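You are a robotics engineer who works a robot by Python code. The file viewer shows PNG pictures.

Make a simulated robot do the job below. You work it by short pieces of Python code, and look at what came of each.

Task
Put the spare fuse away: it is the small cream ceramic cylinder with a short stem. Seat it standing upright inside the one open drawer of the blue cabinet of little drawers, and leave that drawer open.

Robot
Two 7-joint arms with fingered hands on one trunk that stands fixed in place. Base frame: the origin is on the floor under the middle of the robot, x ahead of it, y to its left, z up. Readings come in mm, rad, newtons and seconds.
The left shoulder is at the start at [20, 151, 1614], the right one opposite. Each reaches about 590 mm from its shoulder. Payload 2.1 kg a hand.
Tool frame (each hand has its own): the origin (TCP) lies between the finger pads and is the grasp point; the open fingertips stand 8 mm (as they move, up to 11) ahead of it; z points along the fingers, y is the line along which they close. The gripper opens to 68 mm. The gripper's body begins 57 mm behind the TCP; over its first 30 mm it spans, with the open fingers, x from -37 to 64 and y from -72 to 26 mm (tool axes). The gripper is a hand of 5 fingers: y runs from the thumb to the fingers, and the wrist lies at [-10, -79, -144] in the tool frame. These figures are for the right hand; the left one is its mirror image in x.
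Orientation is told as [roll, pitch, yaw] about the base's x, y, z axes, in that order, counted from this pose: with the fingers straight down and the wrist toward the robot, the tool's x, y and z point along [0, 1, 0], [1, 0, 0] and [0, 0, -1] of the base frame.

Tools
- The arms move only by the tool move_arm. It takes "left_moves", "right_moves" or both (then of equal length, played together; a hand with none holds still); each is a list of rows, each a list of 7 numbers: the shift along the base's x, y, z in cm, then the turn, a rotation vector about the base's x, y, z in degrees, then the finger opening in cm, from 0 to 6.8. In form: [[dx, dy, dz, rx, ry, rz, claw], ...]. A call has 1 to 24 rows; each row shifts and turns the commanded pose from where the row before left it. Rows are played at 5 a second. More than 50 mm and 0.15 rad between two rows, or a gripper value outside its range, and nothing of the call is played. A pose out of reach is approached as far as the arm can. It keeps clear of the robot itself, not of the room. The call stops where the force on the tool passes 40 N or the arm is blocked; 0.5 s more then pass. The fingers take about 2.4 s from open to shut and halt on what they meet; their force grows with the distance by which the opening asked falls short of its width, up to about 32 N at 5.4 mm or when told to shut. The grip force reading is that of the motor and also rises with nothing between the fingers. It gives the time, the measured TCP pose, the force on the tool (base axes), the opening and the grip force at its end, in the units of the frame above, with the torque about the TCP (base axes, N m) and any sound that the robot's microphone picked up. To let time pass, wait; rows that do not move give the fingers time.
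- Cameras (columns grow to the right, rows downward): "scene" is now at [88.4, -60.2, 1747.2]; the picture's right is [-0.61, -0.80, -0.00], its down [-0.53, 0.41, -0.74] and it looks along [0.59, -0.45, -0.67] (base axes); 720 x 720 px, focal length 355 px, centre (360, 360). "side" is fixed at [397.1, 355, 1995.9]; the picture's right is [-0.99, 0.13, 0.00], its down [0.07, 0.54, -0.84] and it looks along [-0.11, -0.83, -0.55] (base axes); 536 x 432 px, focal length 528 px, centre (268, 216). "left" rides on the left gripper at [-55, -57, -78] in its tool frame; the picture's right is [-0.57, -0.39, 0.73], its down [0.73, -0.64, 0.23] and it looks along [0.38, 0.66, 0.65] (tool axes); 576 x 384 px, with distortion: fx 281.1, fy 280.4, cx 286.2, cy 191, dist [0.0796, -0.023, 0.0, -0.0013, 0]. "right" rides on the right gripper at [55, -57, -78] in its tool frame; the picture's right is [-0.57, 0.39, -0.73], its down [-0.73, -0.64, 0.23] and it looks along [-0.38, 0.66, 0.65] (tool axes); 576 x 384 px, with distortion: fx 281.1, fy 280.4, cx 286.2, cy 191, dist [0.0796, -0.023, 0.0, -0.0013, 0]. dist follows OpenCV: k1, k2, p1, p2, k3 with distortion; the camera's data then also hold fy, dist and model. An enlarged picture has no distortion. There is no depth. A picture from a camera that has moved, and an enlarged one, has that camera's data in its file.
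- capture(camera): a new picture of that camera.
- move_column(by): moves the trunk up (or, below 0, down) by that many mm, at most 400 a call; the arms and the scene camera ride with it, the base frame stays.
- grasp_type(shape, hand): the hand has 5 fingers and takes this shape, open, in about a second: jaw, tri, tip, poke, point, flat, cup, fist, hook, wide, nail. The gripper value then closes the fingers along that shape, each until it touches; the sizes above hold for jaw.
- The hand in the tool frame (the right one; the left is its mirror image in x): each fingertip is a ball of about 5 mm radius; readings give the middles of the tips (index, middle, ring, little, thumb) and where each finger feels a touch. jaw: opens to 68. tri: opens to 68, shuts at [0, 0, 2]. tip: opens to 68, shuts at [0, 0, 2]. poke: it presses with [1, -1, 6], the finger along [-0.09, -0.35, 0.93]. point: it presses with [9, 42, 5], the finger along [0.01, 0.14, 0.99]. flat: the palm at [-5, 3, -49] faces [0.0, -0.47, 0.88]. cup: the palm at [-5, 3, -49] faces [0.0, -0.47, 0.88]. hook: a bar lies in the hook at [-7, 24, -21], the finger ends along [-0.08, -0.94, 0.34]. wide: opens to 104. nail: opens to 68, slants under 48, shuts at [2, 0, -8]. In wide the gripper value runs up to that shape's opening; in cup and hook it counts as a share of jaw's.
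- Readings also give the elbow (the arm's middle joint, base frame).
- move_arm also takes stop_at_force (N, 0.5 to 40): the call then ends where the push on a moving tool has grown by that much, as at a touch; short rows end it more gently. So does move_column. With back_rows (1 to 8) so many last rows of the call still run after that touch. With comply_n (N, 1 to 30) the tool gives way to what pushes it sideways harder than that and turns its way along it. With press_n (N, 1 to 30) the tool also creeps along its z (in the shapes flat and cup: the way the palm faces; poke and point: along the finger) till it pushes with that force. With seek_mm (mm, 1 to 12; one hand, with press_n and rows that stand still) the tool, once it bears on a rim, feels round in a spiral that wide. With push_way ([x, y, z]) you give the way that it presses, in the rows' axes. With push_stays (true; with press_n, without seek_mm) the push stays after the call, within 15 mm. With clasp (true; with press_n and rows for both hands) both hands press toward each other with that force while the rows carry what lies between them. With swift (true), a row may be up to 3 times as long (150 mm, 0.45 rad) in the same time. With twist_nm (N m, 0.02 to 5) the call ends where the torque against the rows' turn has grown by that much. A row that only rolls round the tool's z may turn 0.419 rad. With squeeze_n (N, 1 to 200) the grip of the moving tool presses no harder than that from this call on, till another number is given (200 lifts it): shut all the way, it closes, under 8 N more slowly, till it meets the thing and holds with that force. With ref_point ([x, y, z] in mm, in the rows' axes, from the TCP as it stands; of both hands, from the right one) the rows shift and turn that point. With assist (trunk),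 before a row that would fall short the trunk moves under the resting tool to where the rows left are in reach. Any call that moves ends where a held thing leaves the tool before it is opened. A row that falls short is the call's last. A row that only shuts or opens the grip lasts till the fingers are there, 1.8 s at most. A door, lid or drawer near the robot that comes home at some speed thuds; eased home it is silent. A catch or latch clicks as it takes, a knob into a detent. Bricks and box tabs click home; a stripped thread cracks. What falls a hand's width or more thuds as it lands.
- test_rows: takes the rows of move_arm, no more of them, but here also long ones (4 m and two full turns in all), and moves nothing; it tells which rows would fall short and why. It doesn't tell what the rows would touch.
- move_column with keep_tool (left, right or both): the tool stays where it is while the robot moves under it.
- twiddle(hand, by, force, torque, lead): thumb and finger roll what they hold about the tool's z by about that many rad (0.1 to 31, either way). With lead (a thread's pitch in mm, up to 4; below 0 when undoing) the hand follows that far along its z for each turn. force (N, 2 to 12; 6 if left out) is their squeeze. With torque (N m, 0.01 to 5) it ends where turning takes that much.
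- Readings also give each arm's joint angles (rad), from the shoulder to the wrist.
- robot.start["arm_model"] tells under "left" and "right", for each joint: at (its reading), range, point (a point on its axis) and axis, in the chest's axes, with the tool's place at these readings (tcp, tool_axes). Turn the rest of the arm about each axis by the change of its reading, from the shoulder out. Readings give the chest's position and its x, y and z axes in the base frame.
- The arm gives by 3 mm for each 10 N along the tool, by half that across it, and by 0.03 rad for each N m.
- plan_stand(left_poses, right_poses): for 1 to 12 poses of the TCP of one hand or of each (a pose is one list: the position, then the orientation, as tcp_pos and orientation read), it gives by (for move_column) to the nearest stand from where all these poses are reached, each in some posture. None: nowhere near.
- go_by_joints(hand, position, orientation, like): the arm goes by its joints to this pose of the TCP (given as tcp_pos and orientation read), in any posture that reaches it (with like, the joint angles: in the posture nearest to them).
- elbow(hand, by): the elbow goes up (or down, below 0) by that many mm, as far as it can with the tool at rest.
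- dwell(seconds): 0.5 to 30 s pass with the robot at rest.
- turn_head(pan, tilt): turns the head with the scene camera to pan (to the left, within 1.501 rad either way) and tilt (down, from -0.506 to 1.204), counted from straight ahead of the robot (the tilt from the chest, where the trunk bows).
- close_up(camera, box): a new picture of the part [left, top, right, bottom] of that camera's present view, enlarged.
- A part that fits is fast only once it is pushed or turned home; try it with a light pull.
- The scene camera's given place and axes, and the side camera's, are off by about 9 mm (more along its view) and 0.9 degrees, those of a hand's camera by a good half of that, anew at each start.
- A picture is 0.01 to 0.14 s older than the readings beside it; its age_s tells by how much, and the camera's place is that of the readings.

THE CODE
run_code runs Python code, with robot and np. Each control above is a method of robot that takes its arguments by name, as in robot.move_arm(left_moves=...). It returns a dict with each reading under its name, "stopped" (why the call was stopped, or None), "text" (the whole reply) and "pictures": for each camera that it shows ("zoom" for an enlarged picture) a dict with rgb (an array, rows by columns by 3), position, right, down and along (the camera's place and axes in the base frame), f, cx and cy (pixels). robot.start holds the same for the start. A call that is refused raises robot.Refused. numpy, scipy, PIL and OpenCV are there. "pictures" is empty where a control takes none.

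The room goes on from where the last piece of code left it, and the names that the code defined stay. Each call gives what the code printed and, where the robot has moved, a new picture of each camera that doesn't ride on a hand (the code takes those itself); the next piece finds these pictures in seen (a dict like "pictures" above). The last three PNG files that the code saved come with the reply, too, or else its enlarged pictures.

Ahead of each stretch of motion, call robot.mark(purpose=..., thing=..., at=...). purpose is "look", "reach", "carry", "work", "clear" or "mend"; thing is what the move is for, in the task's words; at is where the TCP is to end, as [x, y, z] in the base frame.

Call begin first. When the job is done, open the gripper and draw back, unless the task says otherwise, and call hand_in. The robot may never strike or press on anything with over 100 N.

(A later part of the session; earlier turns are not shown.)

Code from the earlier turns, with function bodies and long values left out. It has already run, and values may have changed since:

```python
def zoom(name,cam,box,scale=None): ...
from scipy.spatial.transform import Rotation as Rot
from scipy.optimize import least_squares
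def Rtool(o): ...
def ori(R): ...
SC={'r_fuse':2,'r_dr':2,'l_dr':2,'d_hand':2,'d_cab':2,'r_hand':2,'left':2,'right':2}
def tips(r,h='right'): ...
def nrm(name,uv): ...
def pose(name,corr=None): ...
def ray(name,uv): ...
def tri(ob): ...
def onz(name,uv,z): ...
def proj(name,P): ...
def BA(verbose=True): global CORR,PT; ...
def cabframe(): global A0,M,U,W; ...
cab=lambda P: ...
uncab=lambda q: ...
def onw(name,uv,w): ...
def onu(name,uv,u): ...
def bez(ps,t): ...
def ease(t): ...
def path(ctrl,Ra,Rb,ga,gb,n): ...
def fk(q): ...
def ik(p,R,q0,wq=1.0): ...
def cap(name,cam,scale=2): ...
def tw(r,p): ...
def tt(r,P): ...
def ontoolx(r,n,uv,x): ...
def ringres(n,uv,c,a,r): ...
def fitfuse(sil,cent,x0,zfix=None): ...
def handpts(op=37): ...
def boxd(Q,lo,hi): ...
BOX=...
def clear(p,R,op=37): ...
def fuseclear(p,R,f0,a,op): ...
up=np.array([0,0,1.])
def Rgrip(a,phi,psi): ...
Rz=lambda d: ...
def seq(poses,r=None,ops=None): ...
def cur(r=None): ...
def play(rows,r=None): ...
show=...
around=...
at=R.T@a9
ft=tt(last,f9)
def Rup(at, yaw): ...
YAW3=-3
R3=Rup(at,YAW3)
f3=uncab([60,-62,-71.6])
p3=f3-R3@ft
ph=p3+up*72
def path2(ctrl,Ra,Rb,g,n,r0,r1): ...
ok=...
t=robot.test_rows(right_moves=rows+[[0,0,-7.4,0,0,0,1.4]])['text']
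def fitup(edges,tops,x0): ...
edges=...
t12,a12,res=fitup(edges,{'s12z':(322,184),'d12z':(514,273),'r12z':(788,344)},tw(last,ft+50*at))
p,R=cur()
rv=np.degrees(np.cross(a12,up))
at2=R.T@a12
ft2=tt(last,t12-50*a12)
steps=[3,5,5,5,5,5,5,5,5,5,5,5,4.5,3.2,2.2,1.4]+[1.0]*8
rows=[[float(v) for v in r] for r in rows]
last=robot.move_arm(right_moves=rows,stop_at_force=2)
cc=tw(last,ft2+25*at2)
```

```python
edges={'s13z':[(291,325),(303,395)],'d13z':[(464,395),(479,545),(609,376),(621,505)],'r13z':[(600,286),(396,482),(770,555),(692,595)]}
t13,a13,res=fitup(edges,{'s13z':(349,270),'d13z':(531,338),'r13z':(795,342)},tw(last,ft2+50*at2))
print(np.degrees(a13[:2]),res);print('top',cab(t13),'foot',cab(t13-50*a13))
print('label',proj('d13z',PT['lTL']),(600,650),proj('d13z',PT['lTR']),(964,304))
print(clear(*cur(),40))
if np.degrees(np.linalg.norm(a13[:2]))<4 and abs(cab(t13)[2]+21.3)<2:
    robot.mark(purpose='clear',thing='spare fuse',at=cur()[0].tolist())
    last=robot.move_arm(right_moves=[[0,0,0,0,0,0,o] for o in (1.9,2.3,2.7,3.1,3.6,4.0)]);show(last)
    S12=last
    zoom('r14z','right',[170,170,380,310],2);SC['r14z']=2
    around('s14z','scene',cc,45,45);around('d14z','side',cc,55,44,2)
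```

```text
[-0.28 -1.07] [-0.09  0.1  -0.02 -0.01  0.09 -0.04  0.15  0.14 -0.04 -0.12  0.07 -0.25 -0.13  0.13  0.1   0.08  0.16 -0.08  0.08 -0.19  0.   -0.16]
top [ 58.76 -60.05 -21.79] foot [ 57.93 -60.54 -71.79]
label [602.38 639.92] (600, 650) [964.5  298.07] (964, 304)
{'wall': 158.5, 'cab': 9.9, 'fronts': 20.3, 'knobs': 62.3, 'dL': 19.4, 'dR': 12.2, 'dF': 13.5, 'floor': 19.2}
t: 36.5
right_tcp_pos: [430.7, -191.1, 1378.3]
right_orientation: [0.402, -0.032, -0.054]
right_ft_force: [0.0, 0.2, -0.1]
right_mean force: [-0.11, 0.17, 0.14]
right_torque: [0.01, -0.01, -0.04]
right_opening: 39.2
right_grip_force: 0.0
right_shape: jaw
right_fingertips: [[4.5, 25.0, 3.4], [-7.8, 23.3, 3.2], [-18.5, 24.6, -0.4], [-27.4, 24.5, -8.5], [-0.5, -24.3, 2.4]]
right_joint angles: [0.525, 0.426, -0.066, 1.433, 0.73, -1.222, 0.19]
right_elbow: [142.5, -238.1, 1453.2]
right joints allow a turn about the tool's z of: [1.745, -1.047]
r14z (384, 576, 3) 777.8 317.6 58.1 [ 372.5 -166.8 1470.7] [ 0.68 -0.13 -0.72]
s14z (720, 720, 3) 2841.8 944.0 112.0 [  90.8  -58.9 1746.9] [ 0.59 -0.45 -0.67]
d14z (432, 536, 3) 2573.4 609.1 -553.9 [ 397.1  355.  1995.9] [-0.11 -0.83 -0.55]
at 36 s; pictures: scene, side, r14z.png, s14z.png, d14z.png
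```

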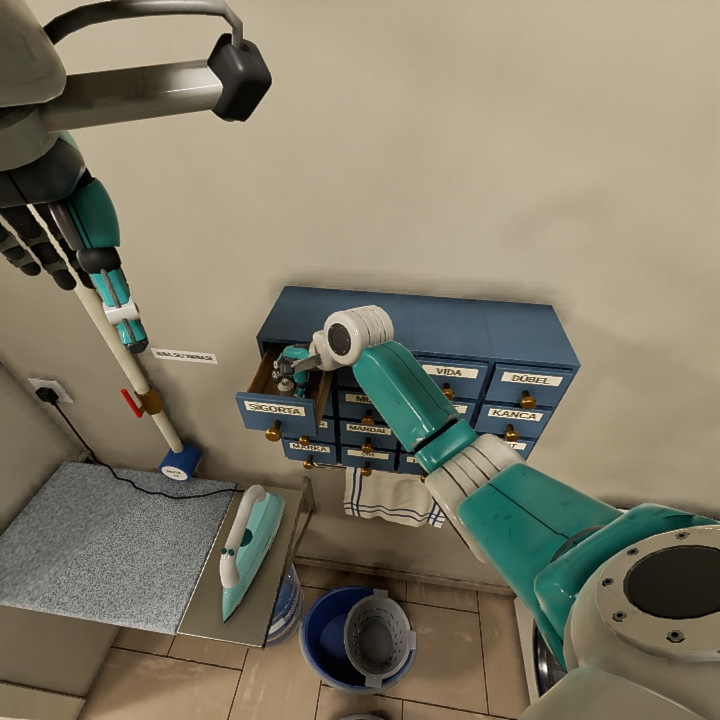

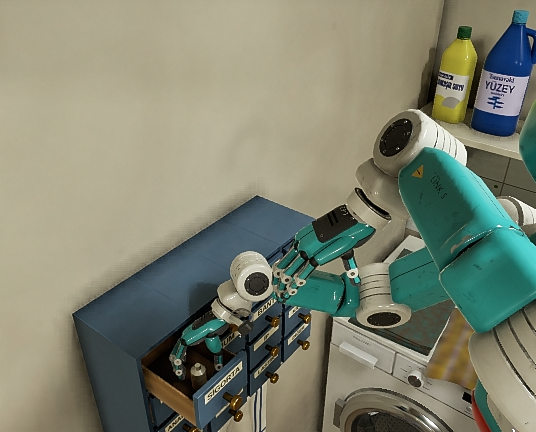

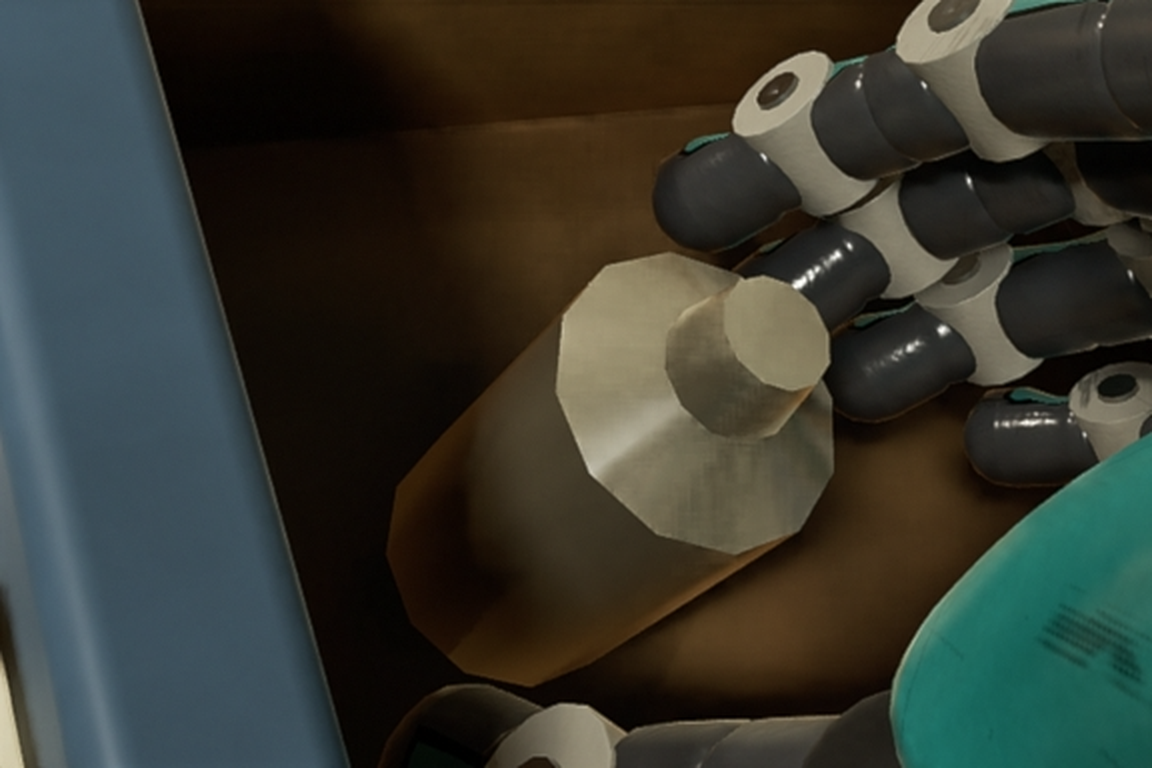

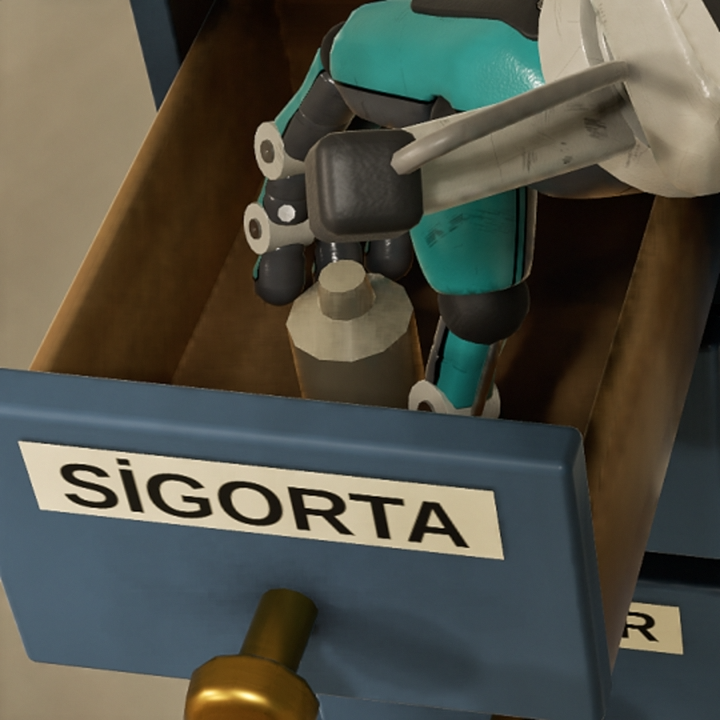

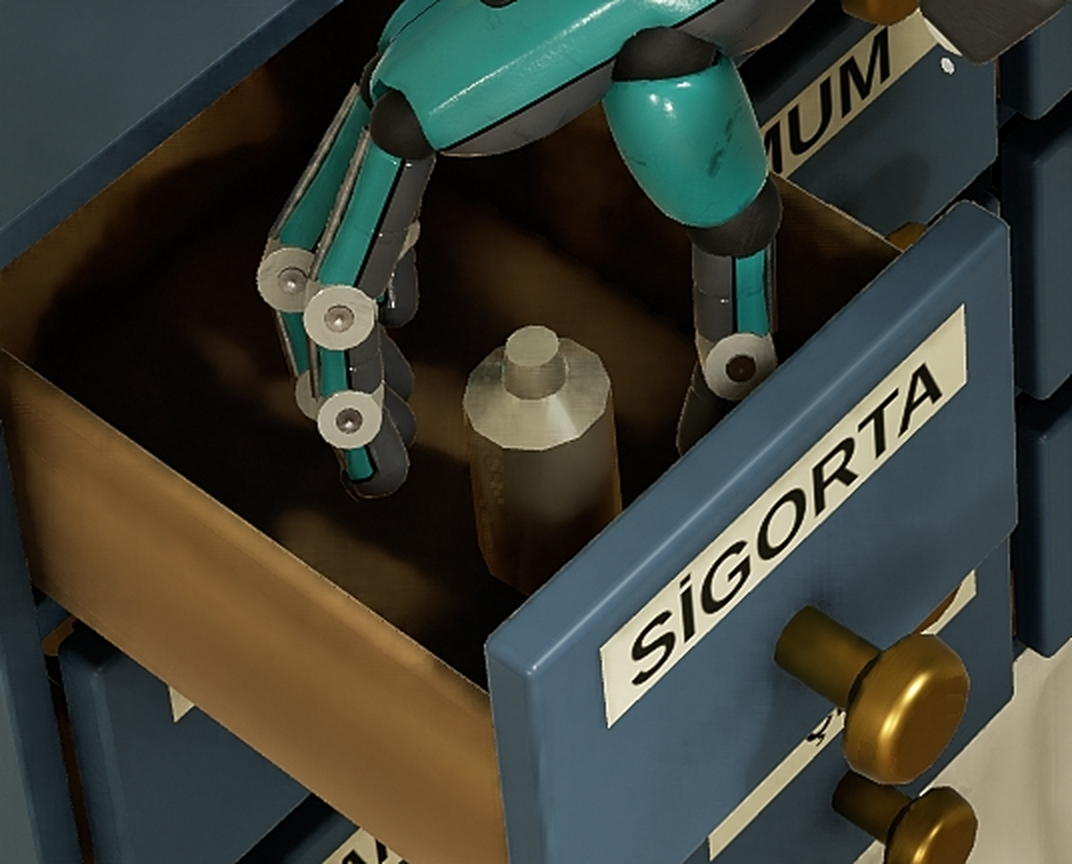

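```python
p,R=cur()
rows=[[0,0,.4,0,0,0,4],[0,0,.8,0,0,0,4],[0,0,1.2,0,0,0,4],[0,0,1.6,0,0,0,4],[0,0,2.0,0,0,0,4],[-.3,-.4,2.3,0,0,0,4.4],[-.8,-1.0,2.3,0,0,0,4.9],[-1.3,-1.6,2.0,0,0,0,5.4],[-1.5,-1.9,1.6,0,0,0,5.9],[-1.3,-1.7,1.1,0,0,0,6.4],[-.8,-1.0,.6,0,0,0,6.8],[-.3,-.4,.2,0,0,0,6.8]]
pe=play(rows)[-1][0];print(pe,[min(clear(*x).values()) for x in play(rows)])
t=robot.test_rows(right_moves=rows)['text'];print(t)
if t.startswith('every'):
    robot.mark(purpose='clear',thing='spare fuse',at=pe.tolist())
    last=robot.move_arm(right_moves=rows);show(last)
    around('s15z','scene',cc,60,60);around('d15z','side',cc,65,52,2);around('l15z','left',cc,90,60,2)
```

```text
[ 367.7 -271.1 1539.3] [10.1, 10.1, 10.1, 12.4, 22.5, 39.0, 59.1, 76.7, 91.3, 101.5, 107.2, 109.2]
every row is in reach
right fingertips at the last pose, as now bent (base frame): [[393.0, -267.0, 1538.0], [391.0, -278.0, 1534.0], [392.0, -289.0, 1533.0], [391.0, -301.0, 1536.0], [343.0, -269.0, 1536.0]]
t: 39.4
right_tcp_pos: [367.9, -271.2, 1540.5]
right_orientation: [0.402, -0.032, -0.054]
right_ft_force: [0.4, 0.5, 0.1]
right_torque: [-0.01, 0.02, -0.01]
right_opening: 65.5
right_grip_force: 0.0
right_shape: jaw
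right_fingertips: [[4.4, 37.1, 2.7], [-6.7, 37.5, 2.9], [-18.0, 39.7, 0.6], [-27.8, 38.2, -12.9], [0.3, -39.1, 1.2]]
right_joint angles: [0.733, 0.785, 0.15, 1.7, 1.079, -1.761, 0.333]
right_elbow: [143.0, -306.9, 1516.6]
right joints allow a turn about the tool's z of: [2.269, -1.396]
s15z (720, 720, 3) 2131.4 804.0 180.0 [  90.5  -59.8 1746.1] [ 0.59 -0.45 -0.67]
d15z (432, 536, 3) 2177.5 556.6 -435.4 [ 397.1  355.  1995.9] [-0.11 -0.83 -0.55]
l15z (384, 576, 3) 917.4 -336.0 492.6 [ 241.1 -110.9 1725.1] [ 0.66  0.38 -0.65]
at 39 s; pictures: scene, side, s15z.png, d15z.png, l15z.png
```

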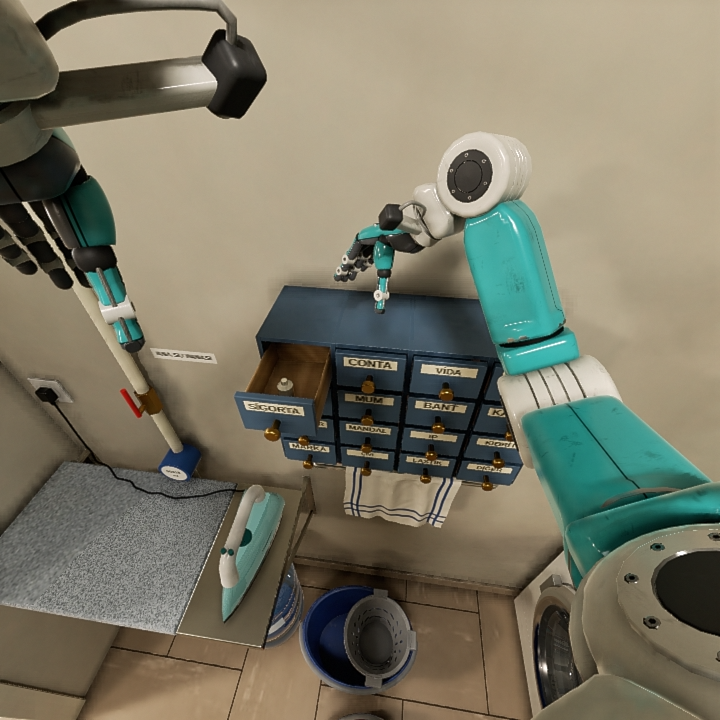

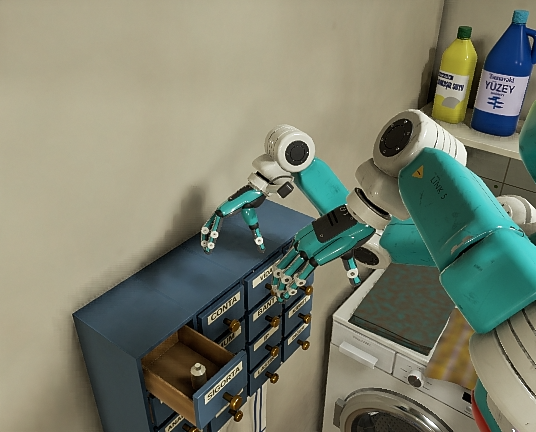

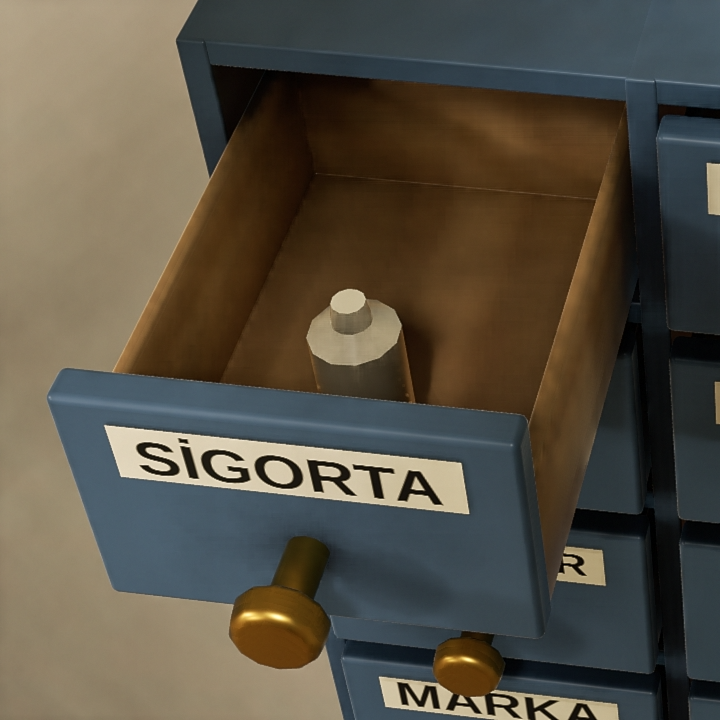

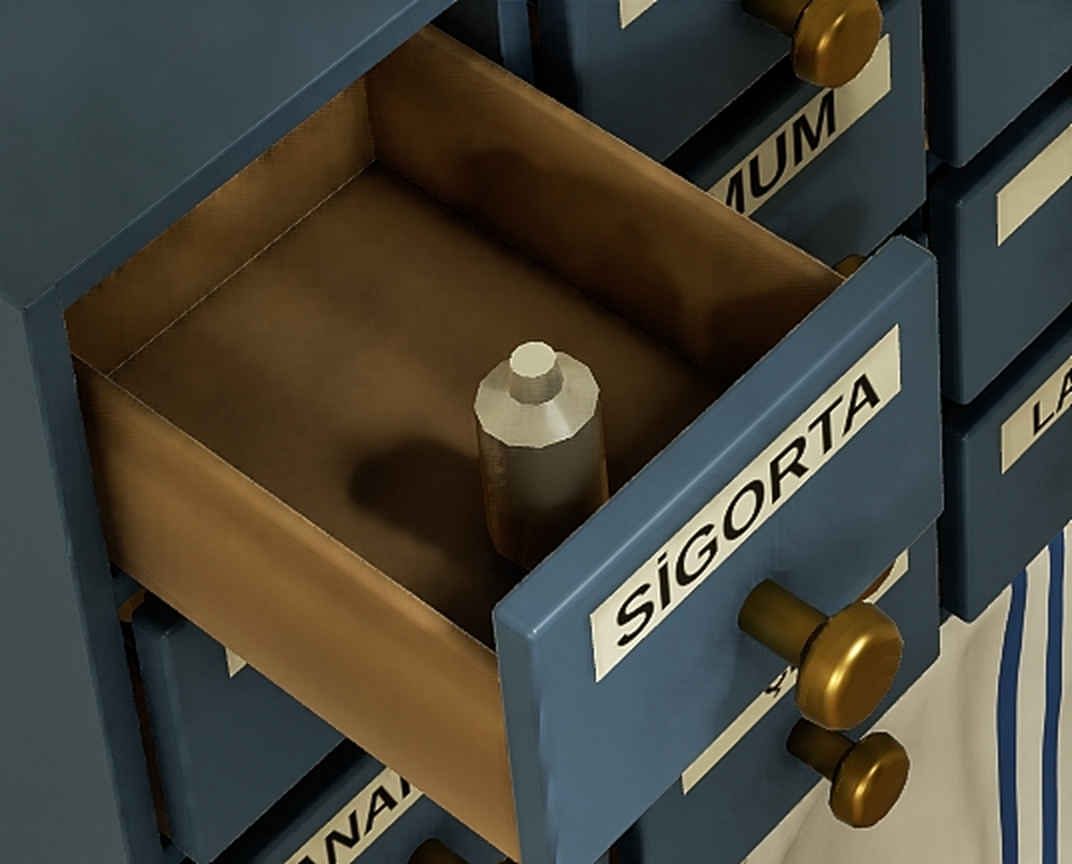

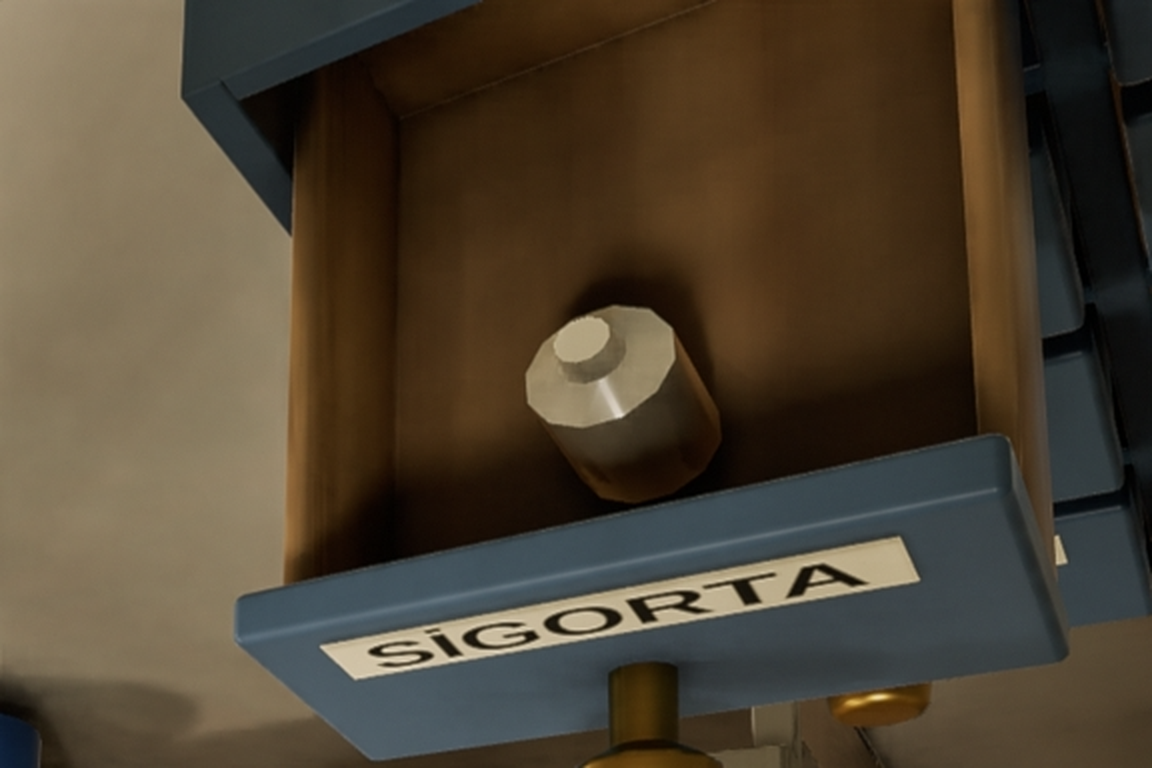

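Request:
hand_in()

```text
Handed in.
```

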